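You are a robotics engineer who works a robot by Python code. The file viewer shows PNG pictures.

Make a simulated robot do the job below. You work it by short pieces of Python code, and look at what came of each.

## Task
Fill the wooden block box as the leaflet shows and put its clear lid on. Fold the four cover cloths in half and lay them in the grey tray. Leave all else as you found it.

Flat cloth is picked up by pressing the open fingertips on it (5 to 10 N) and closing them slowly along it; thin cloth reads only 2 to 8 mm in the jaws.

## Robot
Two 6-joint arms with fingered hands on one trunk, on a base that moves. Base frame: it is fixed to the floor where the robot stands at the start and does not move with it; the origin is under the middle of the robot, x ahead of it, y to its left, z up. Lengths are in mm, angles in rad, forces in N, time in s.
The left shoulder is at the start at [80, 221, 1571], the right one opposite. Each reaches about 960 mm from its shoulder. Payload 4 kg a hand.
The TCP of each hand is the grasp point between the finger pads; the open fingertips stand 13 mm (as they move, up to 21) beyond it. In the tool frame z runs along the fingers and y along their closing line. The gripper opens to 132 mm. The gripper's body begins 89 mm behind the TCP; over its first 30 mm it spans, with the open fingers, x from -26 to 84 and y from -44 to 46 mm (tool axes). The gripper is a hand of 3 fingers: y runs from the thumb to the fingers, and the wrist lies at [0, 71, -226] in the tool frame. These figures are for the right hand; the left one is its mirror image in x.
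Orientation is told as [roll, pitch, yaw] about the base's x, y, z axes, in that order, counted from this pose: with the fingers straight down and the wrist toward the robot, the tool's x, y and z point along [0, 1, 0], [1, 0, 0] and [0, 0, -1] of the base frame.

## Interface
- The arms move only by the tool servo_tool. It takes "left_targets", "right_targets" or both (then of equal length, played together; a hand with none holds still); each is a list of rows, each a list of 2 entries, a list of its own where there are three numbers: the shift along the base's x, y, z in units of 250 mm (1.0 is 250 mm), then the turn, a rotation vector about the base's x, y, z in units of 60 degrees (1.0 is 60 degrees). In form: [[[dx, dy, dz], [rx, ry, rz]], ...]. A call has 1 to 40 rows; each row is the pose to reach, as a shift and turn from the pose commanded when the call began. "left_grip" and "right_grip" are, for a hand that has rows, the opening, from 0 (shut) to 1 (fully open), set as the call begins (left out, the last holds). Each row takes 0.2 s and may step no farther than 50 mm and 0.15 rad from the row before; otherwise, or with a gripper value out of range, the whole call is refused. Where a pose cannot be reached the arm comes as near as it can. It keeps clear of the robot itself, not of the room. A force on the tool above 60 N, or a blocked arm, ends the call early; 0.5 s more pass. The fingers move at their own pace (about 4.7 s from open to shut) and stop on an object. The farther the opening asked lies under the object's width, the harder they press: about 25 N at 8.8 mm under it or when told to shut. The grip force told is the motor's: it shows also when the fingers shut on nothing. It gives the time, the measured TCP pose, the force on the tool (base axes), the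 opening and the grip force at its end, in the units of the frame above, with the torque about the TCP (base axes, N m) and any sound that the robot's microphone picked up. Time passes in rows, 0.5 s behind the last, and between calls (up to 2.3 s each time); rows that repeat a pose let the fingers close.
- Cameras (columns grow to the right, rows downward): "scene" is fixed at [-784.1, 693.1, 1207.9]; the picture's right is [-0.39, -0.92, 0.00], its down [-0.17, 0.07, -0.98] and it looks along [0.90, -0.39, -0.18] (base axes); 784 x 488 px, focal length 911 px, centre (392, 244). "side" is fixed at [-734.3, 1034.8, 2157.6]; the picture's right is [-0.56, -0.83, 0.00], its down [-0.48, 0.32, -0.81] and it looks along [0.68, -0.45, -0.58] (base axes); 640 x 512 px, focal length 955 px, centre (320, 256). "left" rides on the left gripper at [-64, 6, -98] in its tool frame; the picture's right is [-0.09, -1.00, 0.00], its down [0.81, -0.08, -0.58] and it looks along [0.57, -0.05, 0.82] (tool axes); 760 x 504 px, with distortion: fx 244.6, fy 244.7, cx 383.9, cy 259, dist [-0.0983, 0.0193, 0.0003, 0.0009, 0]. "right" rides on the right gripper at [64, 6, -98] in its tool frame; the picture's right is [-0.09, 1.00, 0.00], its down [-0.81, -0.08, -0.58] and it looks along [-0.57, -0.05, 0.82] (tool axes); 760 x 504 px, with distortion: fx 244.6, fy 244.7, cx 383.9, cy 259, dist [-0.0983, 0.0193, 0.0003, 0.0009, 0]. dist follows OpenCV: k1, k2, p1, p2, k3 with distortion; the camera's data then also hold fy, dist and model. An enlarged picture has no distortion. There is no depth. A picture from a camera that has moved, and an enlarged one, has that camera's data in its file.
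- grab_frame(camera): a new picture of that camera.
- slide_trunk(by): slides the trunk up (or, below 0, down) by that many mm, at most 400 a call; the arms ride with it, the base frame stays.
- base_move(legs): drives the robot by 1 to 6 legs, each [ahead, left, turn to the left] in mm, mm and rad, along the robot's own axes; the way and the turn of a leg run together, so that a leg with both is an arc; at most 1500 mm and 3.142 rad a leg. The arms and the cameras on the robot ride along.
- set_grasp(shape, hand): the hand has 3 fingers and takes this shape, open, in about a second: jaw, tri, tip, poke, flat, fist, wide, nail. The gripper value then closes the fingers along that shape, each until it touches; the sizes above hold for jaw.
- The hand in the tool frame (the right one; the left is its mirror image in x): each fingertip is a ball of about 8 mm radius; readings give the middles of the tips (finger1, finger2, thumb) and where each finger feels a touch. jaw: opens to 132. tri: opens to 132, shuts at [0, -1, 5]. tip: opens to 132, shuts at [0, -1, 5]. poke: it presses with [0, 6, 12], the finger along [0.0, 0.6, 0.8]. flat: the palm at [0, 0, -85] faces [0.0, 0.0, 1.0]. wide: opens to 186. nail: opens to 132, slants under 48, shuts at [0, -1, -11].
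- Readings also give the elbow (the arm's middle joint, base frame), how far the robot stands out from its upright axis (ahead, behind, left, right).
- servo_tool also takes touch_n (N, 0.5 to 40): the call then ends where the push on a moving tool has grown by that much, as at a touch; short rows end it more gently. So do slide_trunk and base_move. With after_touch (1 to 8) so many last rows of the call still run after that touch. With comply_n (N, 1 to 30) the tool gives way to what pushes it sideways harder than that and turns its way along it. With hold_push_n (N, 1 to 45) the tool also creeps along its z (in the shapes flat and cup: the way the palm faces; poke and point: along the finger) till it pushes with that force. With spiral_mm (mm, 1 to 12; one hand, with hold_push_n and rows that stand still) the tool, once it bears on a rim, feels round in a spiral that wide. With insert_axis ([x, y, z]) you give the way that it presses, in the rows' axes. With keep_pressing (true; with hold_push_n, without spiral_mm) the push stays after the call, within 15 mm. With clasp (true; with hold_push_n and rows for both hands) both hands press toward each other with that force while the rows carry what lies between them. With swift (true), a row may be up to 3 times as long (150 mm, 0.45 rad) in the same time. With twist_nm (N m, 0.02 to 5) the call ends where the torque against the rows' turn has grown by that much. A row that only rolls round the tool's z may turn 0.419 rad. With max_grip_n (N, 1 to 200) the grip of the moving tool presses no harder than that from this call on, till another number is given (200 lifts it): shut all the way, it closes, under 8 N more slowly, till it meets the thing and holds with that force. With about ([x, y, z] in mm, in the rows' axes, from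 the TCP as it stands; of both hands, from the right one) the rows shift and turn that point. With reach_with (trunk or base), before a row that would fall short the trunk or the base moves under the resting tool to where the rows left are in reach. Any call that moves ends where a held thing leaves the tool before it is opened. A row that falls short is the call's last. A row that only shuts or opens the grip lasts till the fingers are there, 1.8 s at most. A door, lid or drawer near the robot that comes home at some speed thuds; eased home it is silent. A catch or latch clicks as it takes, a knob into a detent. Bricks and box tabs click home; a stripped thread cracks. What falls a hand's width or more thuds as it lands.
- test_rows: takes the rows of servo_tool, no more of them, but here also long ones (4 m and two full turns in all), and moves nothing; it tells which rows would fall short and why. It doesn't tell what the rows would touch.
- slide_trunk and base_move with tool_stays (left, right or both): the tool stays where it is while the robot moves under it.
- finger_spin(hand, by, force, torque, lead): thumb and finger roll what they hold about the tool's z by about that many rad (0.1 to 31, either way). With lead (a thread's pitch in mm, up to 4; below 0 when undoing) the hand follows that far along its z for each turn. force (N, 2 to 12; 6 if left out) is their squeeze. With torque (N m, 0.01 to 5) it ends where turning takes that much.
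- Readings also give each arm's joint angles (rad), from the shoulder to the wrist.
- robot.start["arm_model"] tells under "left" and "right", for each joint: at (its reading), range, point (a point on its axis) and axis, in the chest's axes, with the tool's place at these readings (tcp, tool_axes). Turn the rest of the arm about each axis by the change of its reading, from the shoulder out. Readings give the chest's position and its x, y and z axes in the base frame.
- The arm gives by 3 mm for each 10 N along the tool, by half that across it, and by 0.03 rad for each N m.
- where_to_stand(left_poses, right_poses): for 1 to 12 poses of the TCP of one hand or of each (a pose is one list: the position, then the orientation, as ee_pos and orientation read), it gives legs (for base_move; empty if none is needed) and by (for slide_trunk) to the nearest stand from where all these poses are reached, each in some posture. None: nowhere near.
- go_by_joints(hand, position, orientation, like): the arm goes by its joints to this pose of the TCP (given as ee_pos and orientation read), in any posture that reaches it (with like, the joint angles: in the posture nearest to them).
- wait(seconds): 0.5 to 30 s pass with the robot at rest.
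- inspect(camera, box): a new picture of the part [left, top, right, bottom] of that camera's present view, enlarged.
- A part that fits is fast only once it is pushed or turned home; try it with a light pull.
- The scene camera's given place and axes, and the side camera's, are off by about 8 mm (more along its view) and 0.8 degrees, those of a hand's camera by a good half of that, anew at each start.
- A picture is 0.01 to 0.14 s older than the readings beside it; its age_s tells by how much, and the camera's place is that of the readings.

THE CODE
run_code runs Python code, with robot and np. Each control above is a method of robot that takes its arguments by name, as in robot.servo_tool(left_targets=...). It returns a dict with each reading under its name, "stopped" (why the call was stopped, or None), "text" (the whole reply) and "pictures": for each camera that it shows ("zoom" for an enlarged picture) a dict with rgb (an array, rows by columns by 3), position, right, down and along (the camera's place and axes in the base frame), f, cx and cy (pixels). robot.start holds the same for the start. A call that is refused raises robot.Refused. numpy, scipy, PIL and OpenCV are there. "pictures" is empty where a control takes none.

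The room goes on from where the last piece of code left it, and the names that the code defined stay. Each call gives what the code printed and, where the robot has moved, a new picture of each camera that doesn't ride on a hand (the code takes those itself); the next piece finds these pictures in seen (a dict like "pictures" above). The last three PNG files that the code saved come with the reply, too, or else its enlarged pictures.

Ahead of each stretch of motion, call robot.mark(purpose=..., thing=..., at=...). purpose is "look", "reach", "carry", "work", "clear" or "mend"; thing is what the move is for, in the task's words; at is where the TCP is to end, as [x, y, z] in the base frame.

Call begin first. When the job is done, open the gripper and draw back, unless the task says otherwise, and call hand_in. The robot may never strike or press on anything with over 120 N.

Request:
begin()

```text
The code runs in /workdir/runs/start0.
clock: 0.0
left_ee_pos: [514.2, 239.0, 884.6]
left_orientation: [-0.002, 0.002, -0.007]
left_wrist_force: [0.0, 0.0, 0.0]
left_torque: [0.0, 0.0, 0.0]
left_width: 131.9
left_grasp_force: 0.1
left_shape: jaw
left_fingertips: [[-11.7, 73.6, 4.8], [11.5, 73.4, 4.2], [-0.2, -75.8, 3.1]]
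left_joint angles: [0.037, 0.41, 0.0, 0.881, -0.03, -1.988, -0.047]
left_elbow: [264.0, 227.0, 1242.0]
right_ee_pos: [502.8, -259.5, 883.8]
right_orientation: [0.0, 0.002, 0.0]
right_wrist_force: [0.0, 0.0, 0.0]
right_torque: [0.0, 0.0, 0.0]
right_width: 131.9
right_grasp_force: 0.1
right_shape: jaw
right_fingertips: [[12.0, 74.1, 5.8], [-12.3, 74.1, 5.1], [0.2, -74.8, 4.7]]
right_joint angles: [0.079, 0.372, 0.0, 0.941, -0.056, -2.005, -0.084]
right_elbow: [251.0, -234.0, 1236.0]
trunk travel left (down, up): [-824.0, 16.0]
robot x, y, heading: [0.5, -1.9, -0.006]
stands out: [640.0, 290.0, 300.0, 300.0]
chest position: [4.5, -0.1, 1571.1]
chest axes: [[1.0, 0.0, -0.0028], [0.0, 1.0, 0.0001], [0.0028, -0.0001, 1.0]]
at 0 s; pictures: scene, side
```

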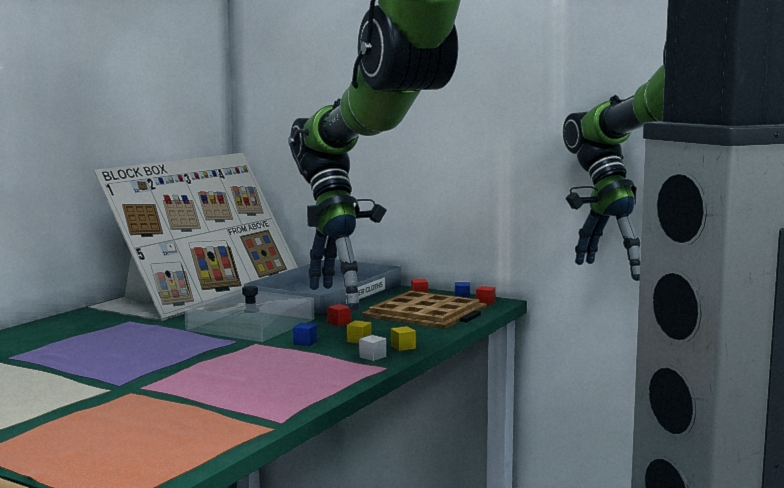

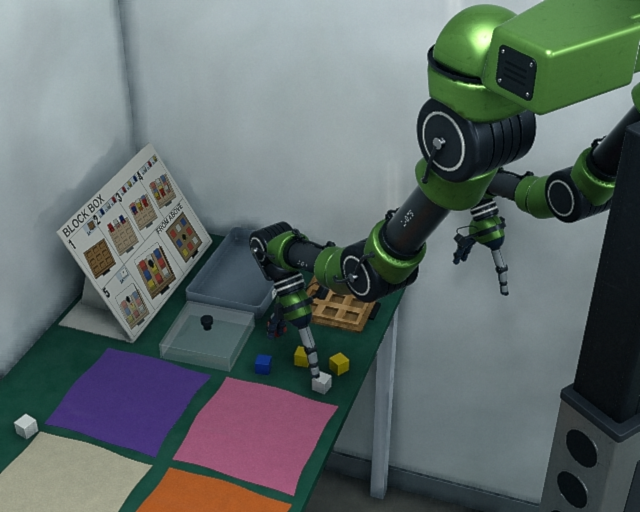

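```python
import os, json
from PIL import Image
print(robot.start.keys())
print({k:v for k,v in robot.start.items() if k not in ('pictures','text')})
def save(p,name):
    Image.fromarray(p['rgb']).save(name)
r=robot.inspect(camera='scene',box=[85,140,315,330]); print(r['text']); z=r['pictures']['zoom']; print(z['rgb'].shape, {k:v for k,v in z.items() if k!='rgb'}); save(z,'leaf.png')
r=robot.grab_frame(camera='left'); pl=r['pictures']['left']; save(pl,'l.png'); print({k:v for k,v in pl.items() if k!='rgb'})
r=robot.grab_frame(camera='right'); pr=r['pictures']['right']; save(pr,'r.png'); print({k:v for k,v in pr.items() if k!='rgb'})
```

```text
dict_keys(['stopped', 'text', 'clock', 'left_ee_pos', 'left_orientation', 'left_wrist_force', 'left_torque', 'left_width', 'left_grasp_force', 'left_shape', 'left_fingertips', 'left_joint angles', 'left_elbow', 'right_ee_pos', 'right_orientation', 'right_wrist_force', 'right_torque', 'right_width', 'right_grasp_force', 'right_shape', 'right_fingertips', 'right_joint angles', 'right_elbow', 'trunk travel left (down, up)', 'robot x, y, heading', 'stands out', 'chest position', 'chest axes', 'pictures', 'arm_model'])
{'stopped': None, 'clock': 0.0, 'left_ee_pos': [514.2, 239.0, 884.6], 'left_orientation': [-0.002, 0.002, -0.007], 'left_wrist_force': [0.0, 0.0, 0.0], 'left_torque': [0.0, 0.0, 0.0], 'left_width': 131.9, 'left_grasp_force': 0.1, 'left_shape': 'jaw', 'left_fingertips': [[-11.7, 73.6, 4.8], [11.5, 73.4, 4.2], [-0.2, -75.8, 3.1]], 'left_joint angles': [0.037, 0.41, 0.0, 0.881, -0.03, -1.988, -0.047], 'left_elbow': [264.0, 227.0, 1242.0], 'right_ee_pos': [502.8, -259.5, 883.8], 'right_orientation': [0.0, 0.002, 0.0], 'right_wrist_force': [0.0, 0.0, 0.0], 'right_torque': [0.0, 0.0, 0.0], 'right_width': 131.9, 'right_grasp_force':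 0.1, 'right_shape': 'jaw', 'right_fingertips': [[12.0, 74.1, 5.8], [-12.3, 74.1, 5.1], [0.2, -74.8, 4.7]], 'right_joint angles': [0.079, 0.372, 0.0, 0.941, -0.056, -2.005, -0.084], 'right_elbow': [251.0, -234.0, 1236.0], 'trunk travel left (down, up)': [-824.0, 16.0], 'robot x, y, heading': [0.5, -1.9, -0.006], 'stands out': [640.0, 290.0, 300.0, 300.0], 'chest position': [4.5, -0.1, 1571.1], 'chest axes': [[1.0, 0.0, -0.0028], [0.0, 1.0, 0.0001], [0.0028, -0.0001, 1.0]], 'arm_model': {'left': {'at': [0.03613, 0.40998, 0.0, 0.88174, -0.02915, -1.98863, -0.04643], 'range': [[-1.8675, 1.8675], [-1.15192, 2.16421], [0.0, 0.0], [0.03491, 2.56563], [-2.86234, 2.86234], [-2.00713, 2.00713], [-3.00197, 3.00197]], 'point': [[75.2, 220.9, 104.0], [75.5, 220.9, 0.3], [120.6, 222.5, -102.7], [260.6, 227.5, -327.9], [355.5, 231.0, -394.3], [579.1, 239.0, -457.7], [534.3, 239.2, -511.5]], 'axis': [[-0.0028, 0.0001, 1.0], [0.036, -0.9994, 0.0002], [0.0, 0.0, 0.0], [0.036, -0.9994, 0.0002], [-0.9615, -0.0346, 0.2728], [0.0281, -0.9992, -0.0279], [0.6402, -0.0034, 0.7682]], 'slides': [False, False, False, False, False, False, False], 'tcp': [509.2, 239.1, -683.6], 'tool_axes': [[0.0076, 1.0, -0.0019], [1.0, -0.0076, 0.0034], [0.0034, -0.0019, -1.0]]}, 'right': {'at': [0.07854, 0.37106, 0.0, 0.94021, -0.05585, -2.00573, -0.08412], 'range': [[-1.8675, 1.8675], [-1.15192, 2.16421], [0.0, 0.0], [0.03491, 2.56563], [-2.86234, 2.86234], [-2.00713, 2.00713], [-3.00197, 3.00197]], 'point': [[75.2, -220.7, 104.0], [75.5, -220.7, 0.4], [116.5, -223.9, -104.4], [247.3, -234.2, -334.9], [343.2, -241.7, -399.4], [567.5, -259.4, -458.4], [522.7, -259.4, -512.2]], 'axis': [[0.0028, -0.0001, -1.0], [-0.0784, -0.9969, -0.0002], [0.0, 0.0, 0.0], [-0.0784, -0.9969, -0.0002], [0.9643, -0.0758, -0.2539], [-0.0642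, -0.9965, 0.0538], [-0.6395, -0.0003, -0.7688]], 'slides': [False, False, False, False, False, False, False], 'tcp': [497.7, -259.4, -684.3], 'tool_axes': [[-0.0004, 1.0, -0.0001], [1.0, 0.0004, 0.0043], [0.0043, -0.0001, -1.0]]}}}
2.57 times; it has an f, cx and cy of its own
(488, 784, 3) {'position': array([-784.1,  693.1, 1207.9]), 'right': array([-0.3928, -0.9196,  0.    ]), 'down': array([-0.1658,  0.0708, -0.9836]), 'along': array([ 0.9046, -0.3864, -0.1803]), 'f': 2338.9, 'cx': 885.1, 'cy': 267.1, 'age_s': 0.133}
{'position': array([521. , 175.2, 982.9]), 'right': array([-0.9963, -0.0859,  0.0029]), 'down': array([-0.0687,  0.8163,  0.5735]), 'along': array([-0.0516,  0.5713, -0.8192]), 'f': 244.6, 'cx': 383.9, 'cy': 259.0, 'fy': 244.7, 'dist': array([-0.0983,  0.0193,  0.0003,  0.0009,  0.    ]), 'model': 'radial', 'age_s': 0.119}
{'position': array([ 508.5, -196.5,  981.3]), 'right': array([ 0.9958, -0.0916, -0.0017]), 'down': array([-0.0739, -0.8143,  0.5757]), 'along': array([-0.0541, -0.5732, -0.8177]), 'f': 244.6, 'cx': 383.9, 'cy': 259.0, 'fy': 244.7, 'dist': array([-0.0983,  0.0193,  0.0003,  0.0009,  0.    ]), 'model': 'radial', 'age_s': 0.122}
at 0 s; pictures: leaf.png, l.png, r.png
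```

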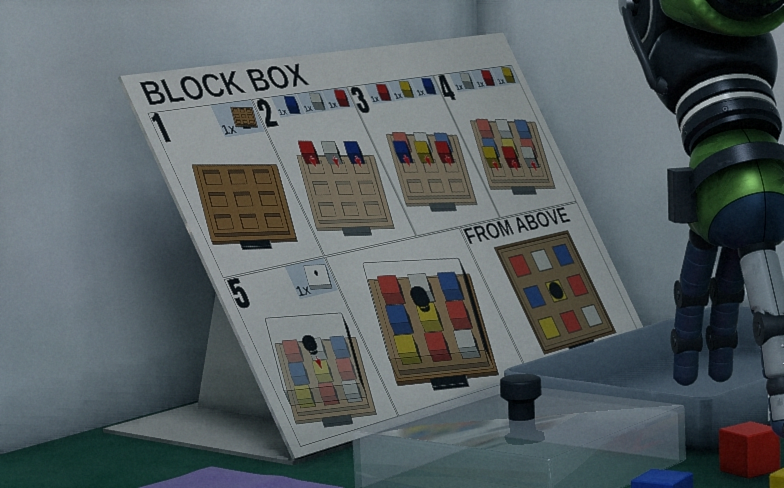

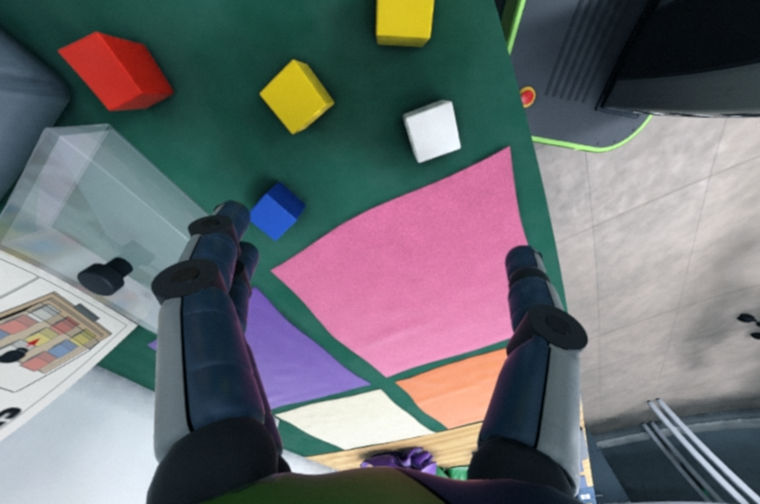

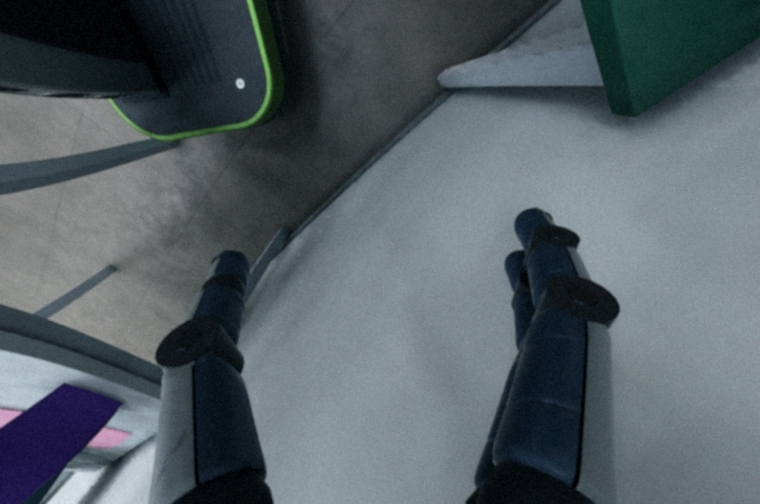

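```python
Z={}
def insp(cam,box,name):
    r=robot.inspect(camera=cam,box=box); z=r['pictures']['zoom']; Z[name]=z; save(z,name+'.png'); return z
insp('scene',[180,215,310,295],'a')
insp('scene',[130,150,260,235],'b')
insp('side',[50,140,220,340],'c')
```

```text
at 0 s; pictures: a.png, b.png, c.png
```

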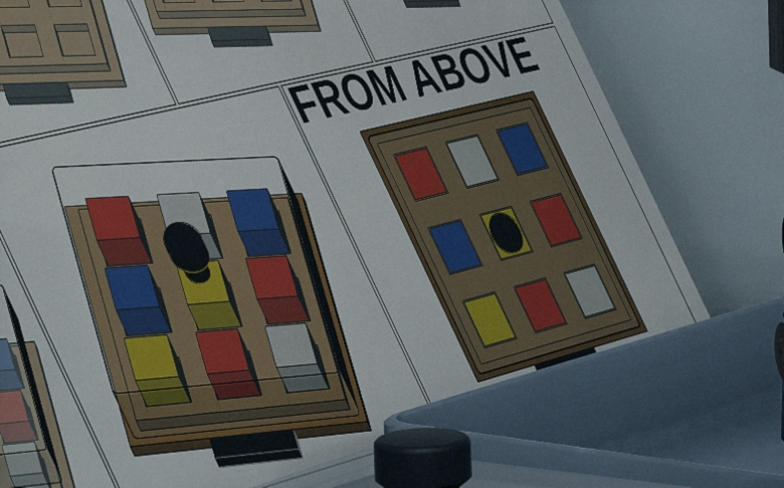

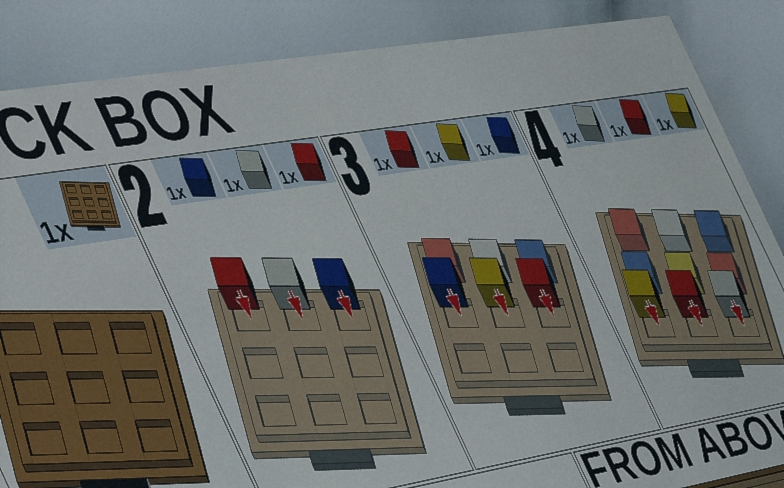

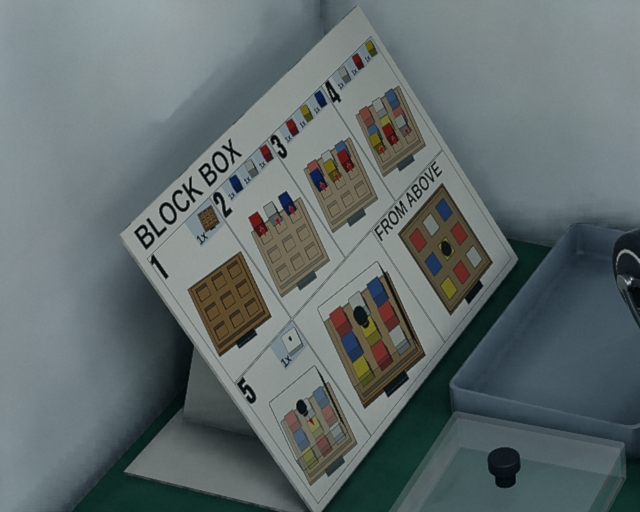

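```python
insp('scene',[360,260,520,360],'d')
insp('scene',[280,290,440,380],'e')
insp('side',[150,220,410,410],'f')
```

```text
at 0 s; pictures: d.png, e.png, f.png
```

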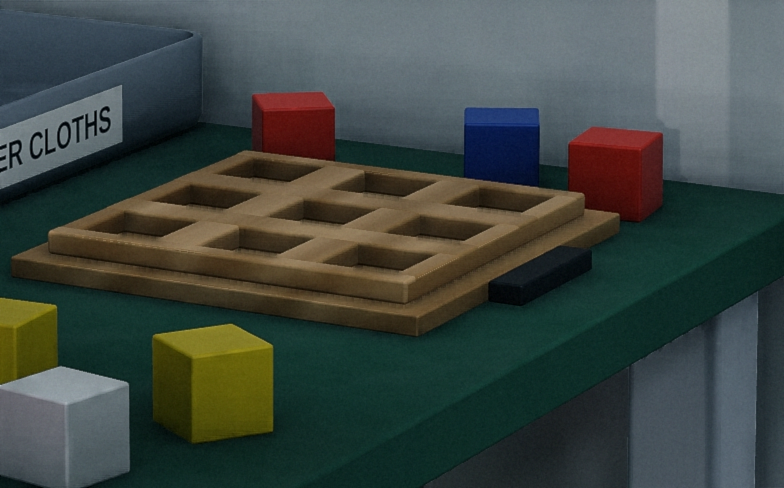

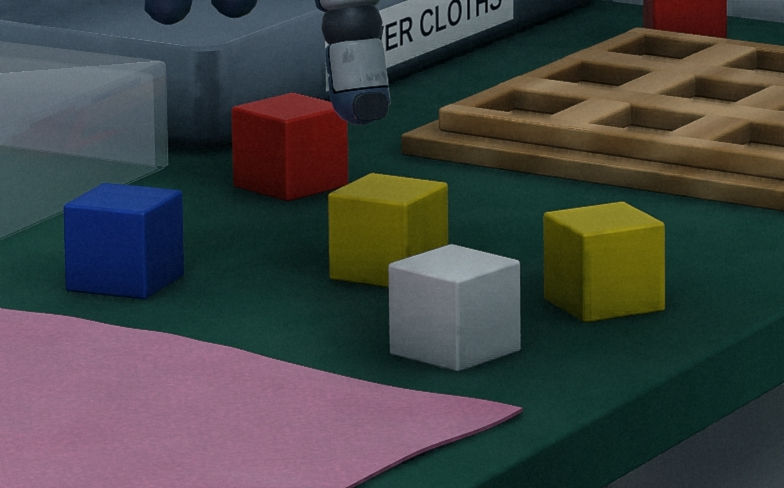

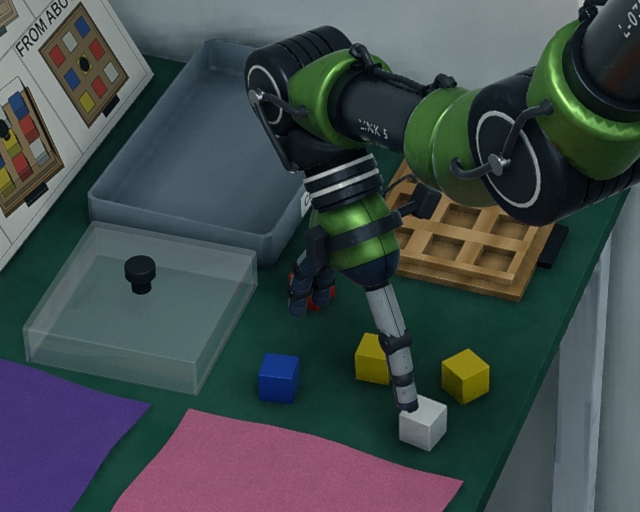

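```python
import cv2
S=robot.start['pictures']; print(S.keys())
def ray(p,u,v):
    if 'dist' in p and p.get('dist') is not None:
        K=np.array([[p['f'],0,p['cx']],[0,p.get('fy',p['f']),p['cy']],[0,0,1]])
        xy=cv2.undistortPointsIter(np.array([[[u,v]]],float),K,np.array(p['dist'],float),None,None,(cv2.TERM_CRITERIA_COUNT|cv2.TERM_CRITERIA_EPS,100,1e-10))[0,0]
        x,y=xy
    else:
        x=(u-p['cx'])/p['f']; y=(v-p['cy'])/p['f']
    d=np.array(p['along'])+x*np.array(p['right'])+y*np.array(p['down'])
    return np.array(p['position'],float), d/np.linalg.norm(d)
def onz(p,u,v,z):
    o,d=ray(p,u,v); return o+d*(z-o[2])/d[2]
def tri(*obs):
    A=np.zeros((3,3)); b=np.zeros(3); rs=[]
    for p,u,v in obs:
        o,d=ray(p,u,v); M=np.eye(3)-np.outer(d,d); A+=M; b+=M@o; rs.append((o,d))
    X=np.linalg.solve(A,b)
    return X,[round(float(np.linalg.norm(np.cross(X-o,d))),1) for o,d in rs]
def proj(p,X):
    X=np.array(X,float)-np.array(p['position']); z=X@np.array(p['along']); x=X@np.array(p['right'])/z; y=X@np.array(p['down'])/z
    if 'dist' in p and p.get('dist') is not None:
        k1,k2,p1,p2,k3=p['dist']; r2=x*x+y*y; s=1+k1*r2+k2*r2**2+k3*r2**3
        x,y=x*s+2*p1*x*y+p2*(r2+2*x*x), y*s+p1*(r2+2*y*y)+2*p2*x*y
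    return np.array([p['cx']+p['f']*x, p['cy']+p.get('fy',p['f'])*y])
np.set_printoptions(precision=1,suppress=True,linewidth=150)
print('pink corner',tri((Z['e'],522,408),(Z['f'],463,481),(pl,511,146)))
print('pink corner',tri((Z['e'],522,408),(pl,511,146)))
print('pink corner',tri((Z['f'],463,481),(pl,511,146)))
print('pink corner2',tri((S['scene'],254,344),(Z['f'],189,409),(pl,271,271)))
print('box corner',tri((Z['d'],417,335),(Z['f'],518,302)))
print('knob',tri((S['scene'],250,287),(Z['f'],140,266),(pl,97,279)))
print('white top',tri((Z['e'],455,262),(Z['f'],424,412),(pl,434,130)))
print('yellow top',tri((Z['e'],604,212),(Z['f'],466,366)))
print('blue top',tri((Z['e'],123,197),(Z['f'],280,366),(pl,274,210)))
for nm,(u,v) in dict(tablecorner=(527,301),edge=(215,465)).items(): print(nm,onz(S['scene'],u,v,760))
```

```text
dict_keys(['scene', 'right', 'left', 'side'])
pink corner (array([417.3, 202.2, 777.2]), [13.2, 16.2, 3.1])
pink corner (array([415.8, 194.6, 781.1]), [4.8, 4.8])
pink corner (array([418.5, 208.1, 772.9]), [9.4, 9.4])
pink corner2 (array([630.2, 348.3, 772.5]), [13.5, 13.6, 1.0])
box corner (array([578.5,  29. , 777.3]), [16.7, 16.7])
knob (array([758.5, 320.6, 836.4]), [14.8, 16.7, 2.6])
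white top (array([485.7, 196. , 801.9]), [13.6, 16.7, 3.4])
yellow top (array([504.9, 139.3, 808.7]), [15.9, 15.9])
blue top (array([606.2, 266.5, 798.7]), [13.6, 15.7, 4.2])
tablecorner [ 764.  -266.7  760. ]
edge [221.5 489.5 760. ]
at 0 s; pictures: none, as the robot has not moved
```

```python
insp('scene',[280,230,400,310],'g')
insp('scene',[550,215,670,295],'h')
insp('side',[430,210,540,305],'i')
```

```text
at 0 s; pictures: g.png, h.png, i.png
```

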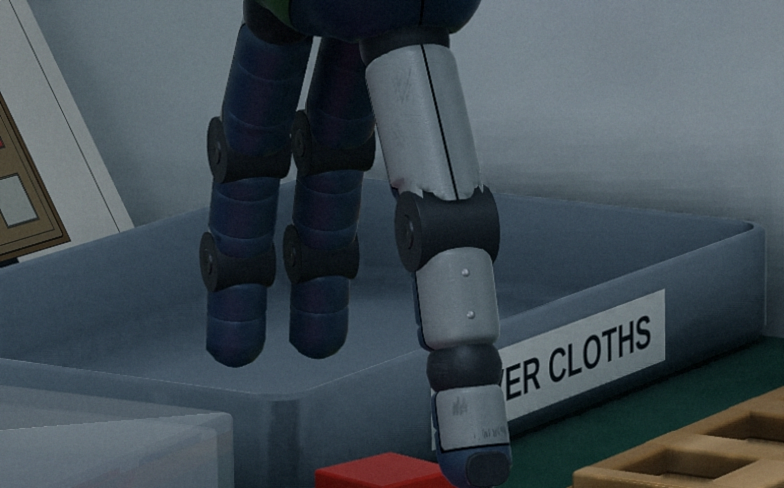

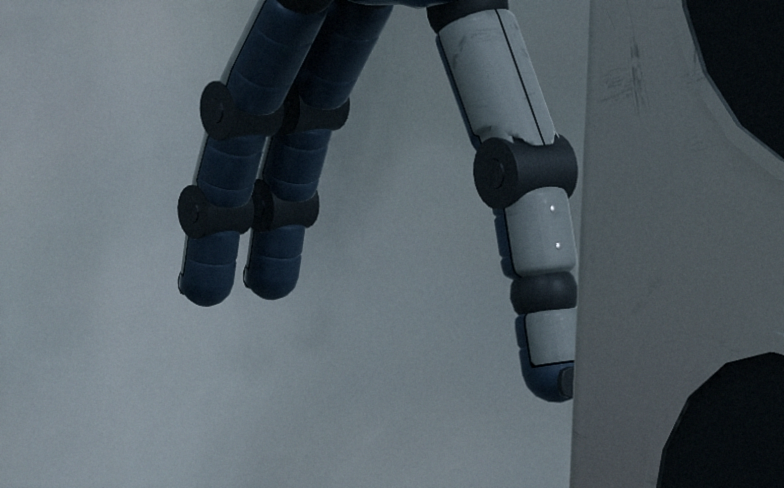

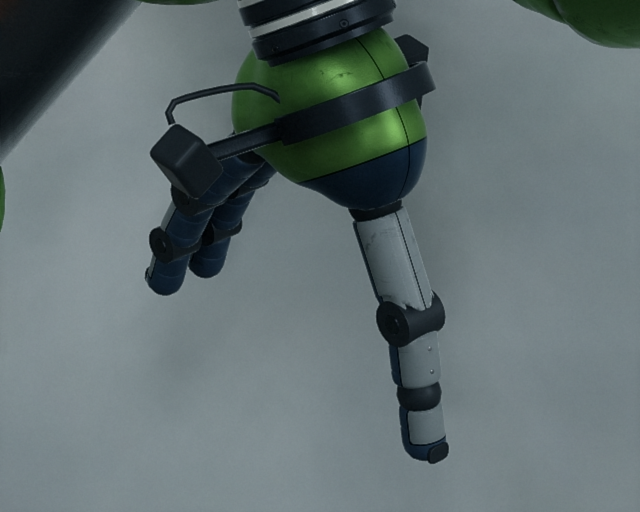

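```python
insp('side',[245,300,355,400],'j')
insp('side',[0,330,230,512],'k')
insp('scene',[0,300,400,488],'m')
```

```text
at 0 s; pictures: j.png, k.png, m.png
```

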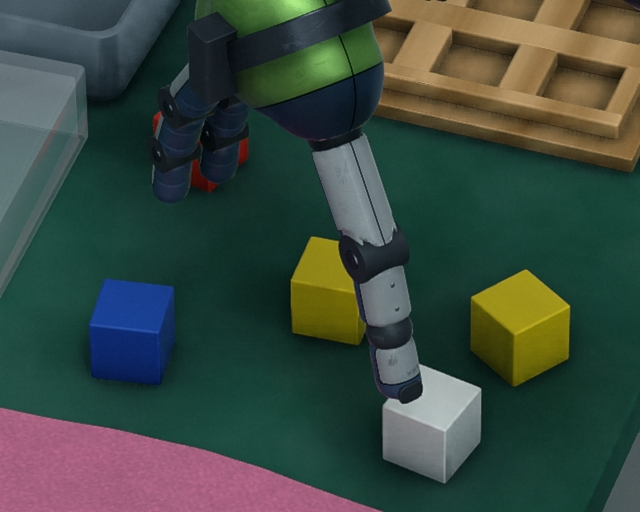

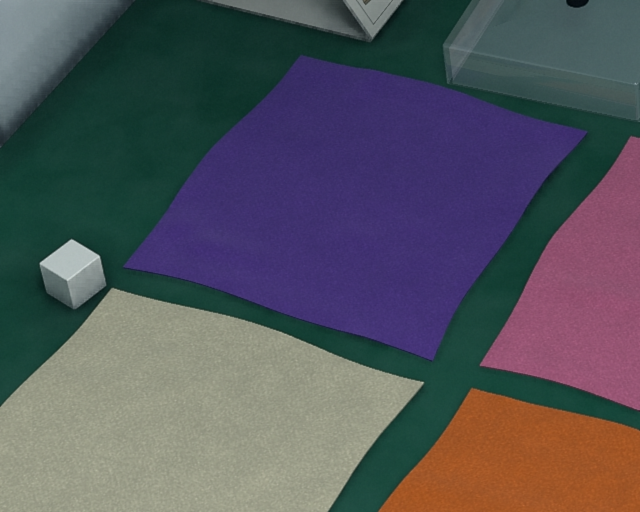

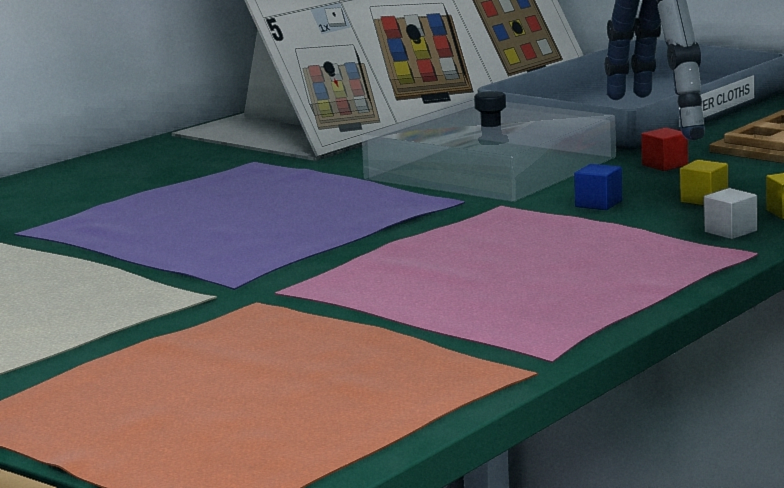

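```python
insp('left',[230,0,540,260],'n')
insp('left',[0,0,320,340],'o')
insp('left',[230,280,620,504],'p')
for k in 'nop': print({kk:v for kk,v in Z[k].items() if kk!='rgb'},Z[k]['rgb'].shape)
```

```text
{'position': array([521. , 175.2, 982.9]), 'right': array([-1. , -0.1,  0. ]), 'down': array([-0.1,  0.8,  0.6]), 'along': array([-0.1,  0.6, -0.8]), 'f': 417.5, 'cx': 379.0, 'cy': 502.7, 'age_s': 0.119} (505, 760, 3)
{'position': array([521. , 175.2, 982.9]), 'right': array([-1. , -0.1,  0. ]), 'down': array([-0.1,  0.8,  0.6]), 'along': array([-0.1,  0.6, -0.8]), 'f': 317.7, 'cx': 585.4, 'cy': 385.7, 'age_s': 0.119} (505, 760, 3)
{'position': array([521. , 175.2, 982.9]), 'right': array([-1. , -0.1,  0. ]), 'down': array([-0.1,  0.8,  0.6]), 'along': array([-0.1,  0.6, -0.8]), 'f': 420.0, 'cx': 299.0, 'cy': -5.3, 'age_s': 0.119} (505, 760, 3)
at 0 s; pictures: n.png, o.png, p.png
```

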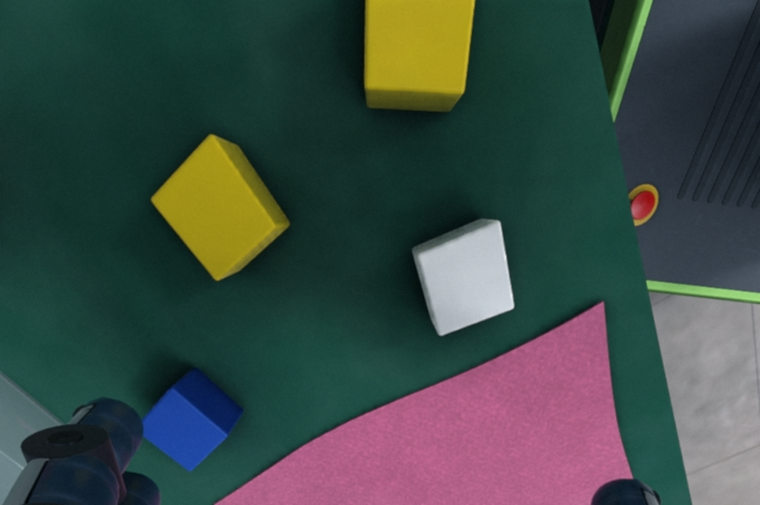

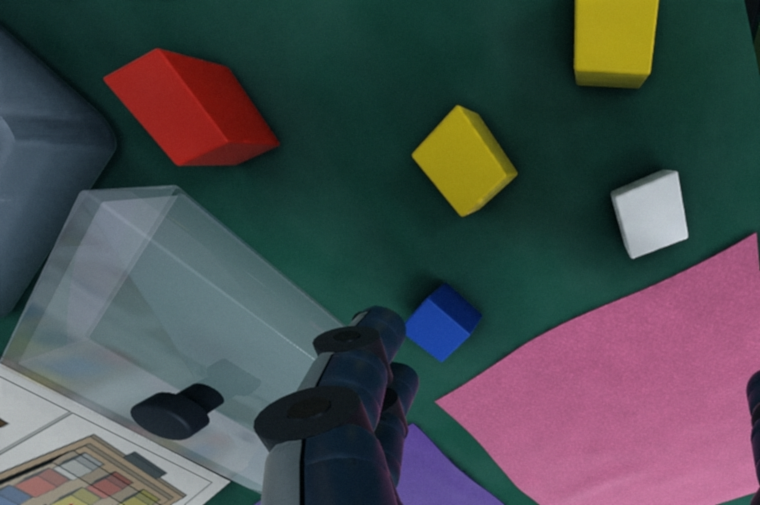

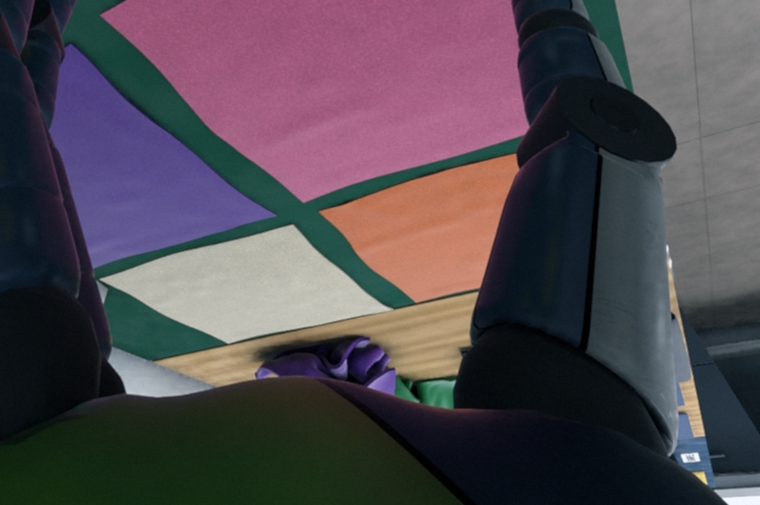

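```python
from scipy.spatial.transform import Rotation as Rot
from scipy.optimize import least_squares
R0=np.array([[0,1,0],[1,0,0],[0,0,-1]],float).T
def Rof(o): return Rot.from_euler('xyz',o).as_matrix()@R0
def tipsW(r,h):
    R=Rof(r[h+'_orientation']); return np.array(r[h+'_ee_pos'])+np.array(r[h+'_fingertips'])@R.T
st=robot.start
TL=tipsW(st,'left'); TR=tipsW(st,'right'); print(TL,TR)
for k,T in (('g',TL),('h',TR),('j',TL),('i',TR)): print(k,[proj(Z[k],t) for t in T])
print([proj(pl,t) for t in TL],[proj(pr,t) for t in TR])
```

```text
[[587.7 226.8 879.7]
 [587.7 250.  880.2]
 [438.4 239.3 881.7]] [[ 576.9 -247.5  877.9]
 [ 576.9 -271.8  878.6]
 [ 428.  -259.3  879.2]]
g [array([296.4, 319.5]), array([213.3, 325.1]), array([448.4, 442.2])]
h [array([171.7, 285.7]), array([240.1, 277. ]), array([519.4, 376.9])]
j [array([267.8, 126.7]), array([219.6, 145.9]), array([446.4, 338.9])]
i [array([215.5, 243.2]), array([258.6, 223.7]), array([476.7, 405.6])]
[array([233.1, 213.1]), array([243.8, 254.4]), array([530. , 258.9])] [array([539.2, 209.9]), array([528. , 253.5]), array([242.3, 255.9])]
at 0 s; pictures: none, as the robot has not moved
```

```python
CAL={c:np.zeros(6) for c in ('scene','side','left','right')}
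def camframe(p): return np.array([p['right'],p['down'],p['along']],float).T
def orth(M):
    u,s,vt=np.linalg.svd(M); return u@vt
def corr(p,c,cal=None):
    v=(CAL if cal is None else cal)[c]; M=orth(camframe(p)); M2=M@Rot.from_rotvec(v[:3]).as_matrix()
    q={k:p[k] for k in p}; q['right'],q['down'],q['along']=M2.T; q['position']=np.array(p['position'],float)+M@v[3:]
    return q
known=[('scene',Z['g'],319,332,TL[0]),('scene',Z['g'],235,340,TL[1]),('scene',Z['g'],474,457,TL[2]),
('scene',Z['h'],209,281,TR[0]),('scene',Z['h'],272,274,TR[1]),('scene',Z['h'],550,374,TR[2]),
('side',Z['j'],220,163,TL[0]),('side',Z['j'],171,184,TL[1]),('side',Z['j'],399,381,TL[2]),
('side',Z['i'],164,277,TR[0]),('side',Z['i'],206,259,TR[1]),('side',Z['i'],424,440,TR[2])]
# points on the table plane (h above the table)
pts={
'pinkA':(1,[('scene',Z['e'],522,409),('side',Z['f'],463,481),('left',Z['n'],604,301)]),
'pinkB':(1,[('scene',Z['m'],501,206),('side',Z['k'],631,137),('left',Z['o'],435,402)]),
'pinkC':(1,[('scene',Z['m'],276,293),('side',Z['k'],480,365),('left',Z['p'],304,203)]),
'purA':(1,[('scene',Z['m'],465,202),('side',Z['k'],587,131),('left',Z['o'],413,424)]),
'purB':(1,[('scene',Z['m'],254,162),('side',Z['k'],301,56)]),
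'purC':(1,[('scene',Z['m'],15,234),('side',Z['k'],124,266)]),
'purD':(1,[('scene',Z['m'],235,288),('side',Z['k'],433,359),('left',Z['p'],277,216)]),
'crA':(1,[('scene',Z['m'],217,297),('side',Z['k'],423,382),('left',Z['p'],294,224)]),
'orB':(1,[('scene',Z['m'],258,302),('side',Z['k'],472,389),('left',Z['p'],319,211)]),
'boxNL':(0,[('scene',Z['d'],417,336),('side',Z['j'],632,171)]),
'w1':(None,[('scene',Z['e'],457,281),('side',Z['j'],445,427),('left',Z['n'],514,307)]),
'w2':(None,[('scene',Z['e'],520,260),('side',Z['j'],481,388),('left',Z['n'],500,221)]),
'w3':(None,[('scene',Z['e'],389,263),('left',Z['n'],440,335)]),
'y1':(None,[('scene',Z['e'],405,205),('left',Z['n'],270,227)]),
'y2':(None,[('scene',Z['e'],329,192),('side',Z['j'],291,280),('left',Z['n'],219,280)]),
'y3':(None,[('scene',Z['e'],372,173),('side',Z['j'],311,237),('left',Z['n'],152,200)]),
'b1':(None,[('scene',Z['e'],65,205),('side',Z['j'],90,322),('left',Z['n'],191,471)]),
'b2':(None,[('scene',Z['e'],145,211),('side',Z['j'],162,329),('left',Z['n'],228,434)]),
}
def BA(known,pts,zt0=770,verbose=True):
    cams=list(CAL); names=list(pts)
    x0=np.concatenate([CAL[c] for c in cams]+[[zt0]]+[tri(*[(corr(p,c),u,v) for c,p,u,v in pts[n][1]])[0] for n in names])
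    def res(x,det=False):
        cal={c:x[6*i:6*i+6] for i,c in enumerate(cams)}; zt=x[24]; P=x[25:].reshape(-1,3); r=[]; D=[]
        for c in cams:
            s=1 if c in('scene','side') else .55
            r+=list(cal[c][:3]/(0.009*s))+list(cal[c][3:]/(np.array([5,5,9])*s))
        def ob(c,p,u,v,X,sig):
            q=corr(p,c,cal); e=proj(q,X)-[u,v]; d=np.linalg.norm(X-q['position']); emm=e*d/p['f']
            return list(emm/np.hypot(sig,0.8*d/p['f'])),emm
        for c,p,u,v,X in known:
            a,e=ob(c,p,u,v,np.array(X),1.0); r+=a; D.append((c,'known',e))
        for n,X in zip(names,P):
            h,obs=pts[n]
            for c,p,u,v in obs:
                a,e=ob(c,p,u,v,X,0.5); r+=a; D.append((c,n,e))
            if h is not None: r.append((X[2]-zt-h)/1.0)
        return (cal,zt,dict(zip(names,P)),D) if det else np.array(r)
    sol=least_squares(res,x0,x_scale='jac',loss='soft_l1')
    cal,zt,P,D=res(sol.x,True)
    if verbose:
        print('zt',zt,'cost',sol.cost)
        for c in cal: print(c,np.degrees(cal[c][:3]).round(2).tolist(),cal[c][3:])
        for n in P: print(n,P[n],[(c,e.round(1).tolist()) for c,m,e in D if m==n])
        print([(c,e.round(1).tolist()) for c,m,e in D if m=='known'])
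    return cal,zt,P
cal,ZT,P=BA(known,pts)
```

```text
zt 782.6313600506329 cost 16.18612135713776
scene [0.01, -0.14, 0.45] [-2.7 -1.6 10.2]
side [0.31, 0.5, 0.23] [ 2.7 -4.3  0.7]
left [-0.21, 0.22, -0.2] [ 0.1 -1.5 -3.5]
right [0.0, -0.0, 0.0] [ 0. -0.  0.]
pinkA [418.9 196.2 784.1] [('scene', [0.0, -0.1]), ('side', [0.3, 0.4]), ('left', [-0.2, 0.0])]
pinkB [625.9 340.  783.3] [('scene', [-0.0, -0.0]), ('side', [-0.2, -0.7]), ('left', [0.5, -0.1])]
pinkC [481.7 542.  783.5] [('scene', [-0.4, -0.0]), ('side', [0.1, -0.4]), ('left', [0.4, -0.3])]
purA [648.8 365.1 783.9] [('scene', [-0.3, -0.2]), ('side', [0.1, 0.2]), ('left', [-0.1, -0.3])]
purB [853.5 509.5 783.8] [('scene', [0.1, 0.2]), ('side', [-0.1, -0.0])]
purC [710.5 710.9 783.7] [('scene', [0.5, -0.1]), ('side', [-0.4, 0.3])]
purD [504.7 566.9 783.6] [('scene', [0.2, -0.1]), ('side', [-0.4, -0.0]), ('left', [0.3, -0.1])]
crA [488.5 581.5 783.8] [('scene', [-0.1, 0.3]), ('side', [0.6, 0.2]), ('left', [-0.9, 0.6])]
orB [466.3 556.2 783.2] [('scene', [-0.1, 0.6]), ('side', [-0.1, -1.2]), ('left', [0.5, 0.3])]
boxNL [582.5  18.4 782.4] [('scene', [0.2, -0.2]), ('side', [-0.2, 0.2])]
w1 [466.5 197.9 811.9] [('scene', [-0.0, -0.4]), ('side', [0.0, 0.6]), ('left', [-0.1, -0.1])]
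w2 [478.5 171.8 811.6] [('scene', [-0.1, 0.2]), ('side', [0.0, -0.2]), ('left', [0.1, 0.0])]
w3 [492.7 210.5 811.8] [('scene', [-0.1, -0.0]), ('left', [0.1, -0.1])]
y1 [557.6 180.5 810.7] [('scene', [-0.7, -0.1]), ('left', [0.2, -0.4])]
y2 [577.3 199.1 812. ] [('scene', [0.0, 0.3]), ('side', [0.5, -0.3]), ('left', [-0.2, 0.4])]
y3 [596.7 176.7 811.2] [('scene', [-0.2, 0.3]), ('side', [0.3, -0.4]), ('left', [0.0, 0.1])]
b1 [601.4 283.1 811.8] [('scene', [0.0, -0.2]), ('side', [0.1, 0.5]), ('left', [-0.3, 0.0])]
b2 [581.  261.4 812.3] [('scene', [0.6, -0.2]), ('side', [-0.5, 0.3]), ('left', [-0.1, 0.0])]
[('scene', [0.2, -0.1]), ('scene', [0.3, -0.5]), ('scene', [0.1, -0.5]), ('scene', [-1.8, 1.0]), ('scene', [-0.0, 0.3]), ('scene', [1.6, -0.0]), ('side', [-0.2, 0.8]), ('side', [0.1, 0.2]), ('side', [-0.1, -1.5]), ('side', [-0.3, 0.4]), ('side', [0.1, -0.3]), ('side', [0.1, -0.2])]
at 0 s; pictures: none, as the robot has not moved
```

```python
CAL.update(cal)
def projN(p,X):
    X=np.array(X,float)-np.array(p['position']); z=X@np.array(p['along']); x=X@np.array(p['right'])/z; y=X@np.array(p['down'])/z
    bad=z<1
    if 'dist' in p and p.get('dist') is not None:
        k1,k2,p1,p2,k3=p['dist']; r2=x*x+y*y; bad|=r2>6; s=1+k1*r2+k2*r2**2+k3*r2**3
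        x,y=x*s+2*p1*x*y+p2*(r2+2*x*x), y*s+p1*(r2+2*y*y)+2*p2*x*y
    u=p['cx']+p['f']*x; v=p['cy']+p.get('fy',p['f'])*y
    u=np.where(bad,-1e4,u)
    return u,v
sc=corr(S['scene'],'scene'); sd=corr(S['side'],'side')
e1=onz(sc,527,301,ZT); e2=onz(sc,215,465,ZT); e3=onz(corr(Z['n'],'left'),589,0,ZT); e4=onz(corr(Z['n'],'left'),692,504,ZT)
print(e1,e2,e3,e4,np.degrees(np.arctan2(*(e2-e1)[1::-1])),np.degrees(np.arctan2(*(e4-e1)[1::-1])))
TH=np.arctan2(*(e4-e1)[1::-1])-np.pi/2
U=np.array([np.cos(TH),np.sin(TH),0]); V=np.array([-np.sin(TH),np.cos(TH),0]); EZ=np.array([0,0,1.])
def W(a,b,z): return a*U+b*V+z*EZ
def T(X): X=np.array(X,float); return np.array([X@U,X@V,X[2]])
print(np.degrees(TH),T(e1),T(e2),T(e3),T(e4))
def top(p,a0,a1,b0,b1,z,s=1.0,grid=50):
    aa=np.arange(a1,a0,-1/s); bb=np.arange(b1,b0,-1/s); B,A=np.meshgrid(bb,aa)
    X=A[...,None]*U+B[...,None]*V+z*EZ; u,v=projN(p,X)
    im=cv2.remap(p['rgb'],u.astype(np.float32),v.astype(np.float32),cv2.INTER_CUBIC)
    im=np.ascontiguousarray((255*(im/255.)**0.75).astype(np.uint8))
    if grid:
        ov=im.copy()
        for a in np.arange(np.ceil(a0/grid)*grid,a1,grid):
            y=int(round((a1-a)*s)); cv2.line(ov,(0,y),(im.shape[1],y),(255,255,255),1); cv2.putText(im,str(int(a)),(0,y-2),0,0.4,(255,255,0)); cv2.putText(ov,str(int(a)),(0,y-2),0,0.4,(255,255,0))
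        for b in np.arange(np.ceil(b0/grid)*grid,b1,grid):
            x=int(round((b1-b)*s)); cv2.line(ov,(x,0),(x,im.shape[0]),(255,255,255),1); cv2.putText(im,str(int(b)),(x+2,10),0,0.4,(255,255,0)); cv2.putText(ov,str(int(b)),(x+2,10),0,0.4,(255,255,0))
        im=cv2.addWeighted(im,0.75,ov,0.25,0)
    return im
Image.fromarray(top(sd,380,1200,-700,600,ZT,0.9)).save('t1.png')
Image.fromarray(top(sc,380,1200,-700,600,ZT,0.9)).save('t2.png')
Image.fromarray(top(corr(pl,'left'),380,1200,-700,600,ZT,0.9)).save('t3.png')
```

```text
[ 692.  -210.9  782.6] [186.5 501.7 782.6] [458.2 111.4 782.6] [321.2 298.6 782.6] 125.35041000621021 126.03962819499685
36.03962819499686 [ 435.4 -577.6  782.6] [446.  296.  782.6] [ 436.  -179.5  782.6] [435.4  52.5 782.6]
at 0 s; pictures: t1.png, t2.png, t3.png
```

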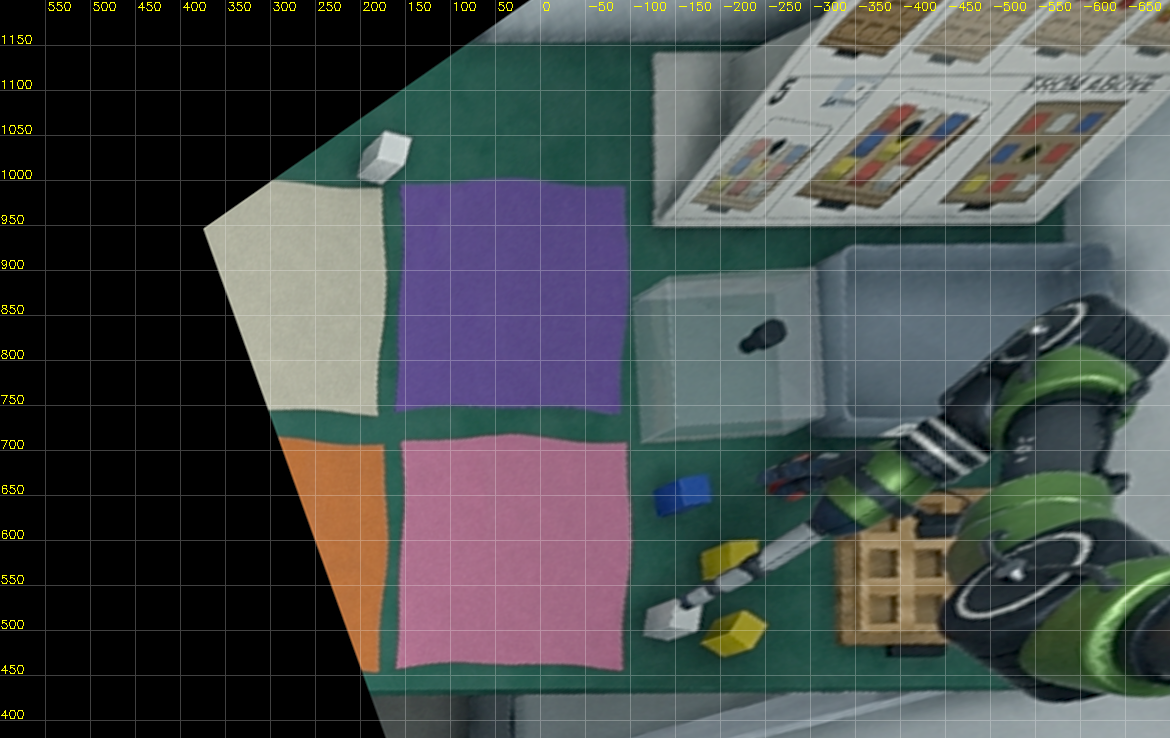

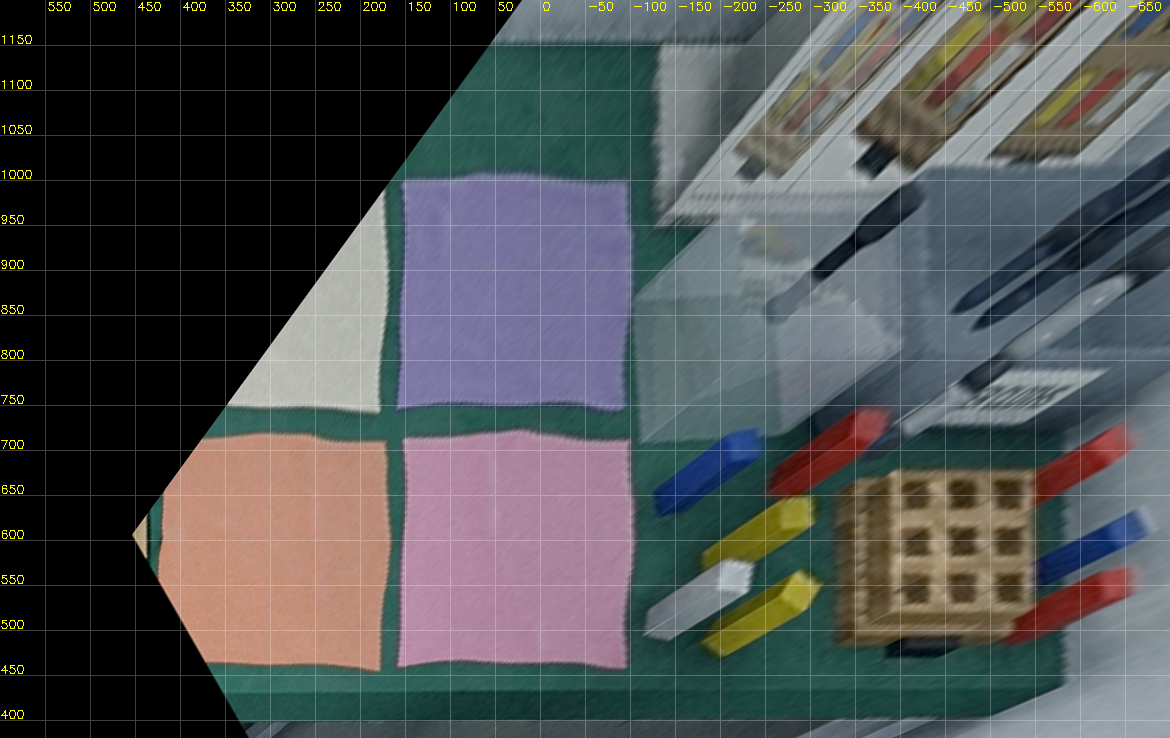

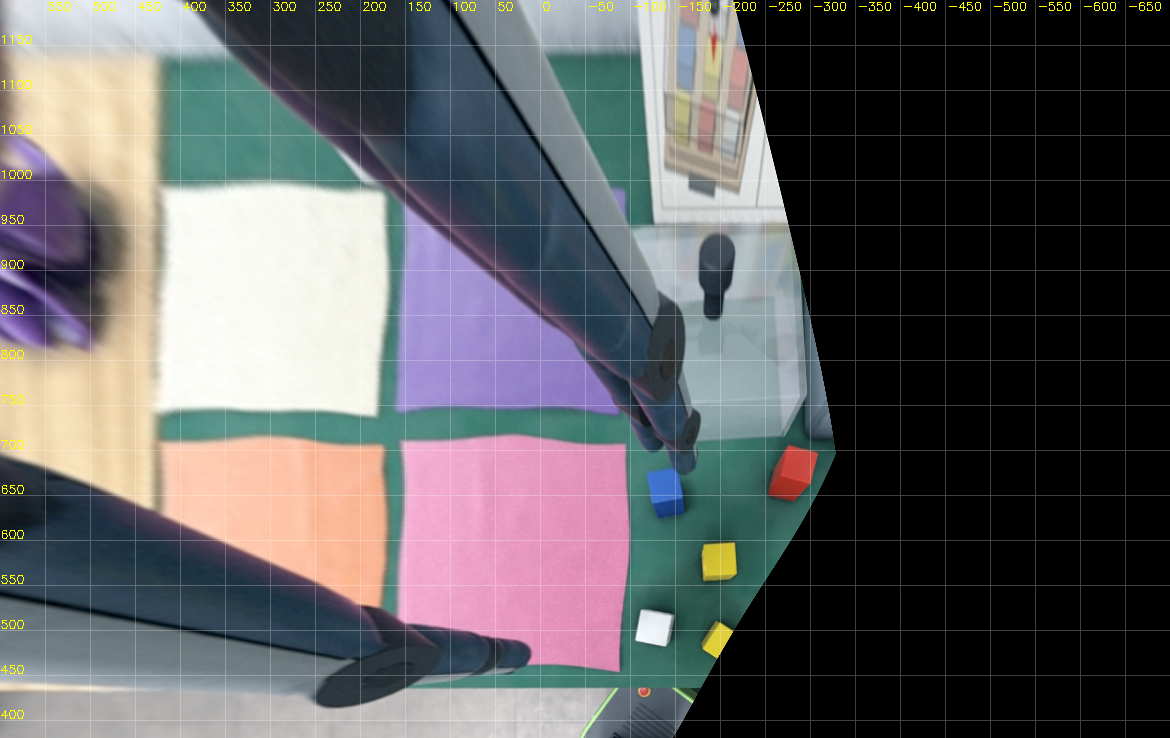

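```python
insp('side',[300,380,580,512],'q')
prc=corr(pr,'right')
for uv in [(290,232),(350,175),(435,103),(520,35)]: print('wall R cam',T(onz(prc,*uv,0)))
print('leg',T(onz(prc,443,78,0)),T(onz(sd,378,497,0)))
print('table corner R',T(onz(prc,637,113,ZT)))
zd=corr(Z['d'],'scene'); zj=corr(Z['j'],'side'); zf=corr(Z['f'],'side')
print('box top NL',T(tri((zd,409,282),(zj,620,122))[0]), 'base top NL',T(tri((zd,417,317),(zj,634,156))[0]))
Image.fromarray(top(zd,450,690,-600,-300,ZT+16,3.5,10)).save('t1.png')
Image.fromarray(top(zf,450,690,-600,-300,ZT+16,3.5,10)).save('t2.png')
```

```text
wall R cam [-387.7 -574.9   -0. ]
wall R cam [   7.3 -578.3    0. ]
wall R cam [ 411.6 -593.1    0. ]
wall R cam [ 736.3 -606.8   -0. ]
leg [ 476.8 -548.8    0. ] [ 477.3 -545.2    0. ]
table corner R [ 436.6 -587.5  782.6]
box top NL [ 491.9 -340.8  797.5] base top NL [ 482.4 -330.1  788.8]
at 0 s; pictures: q.png, t1.png, t2.png
```

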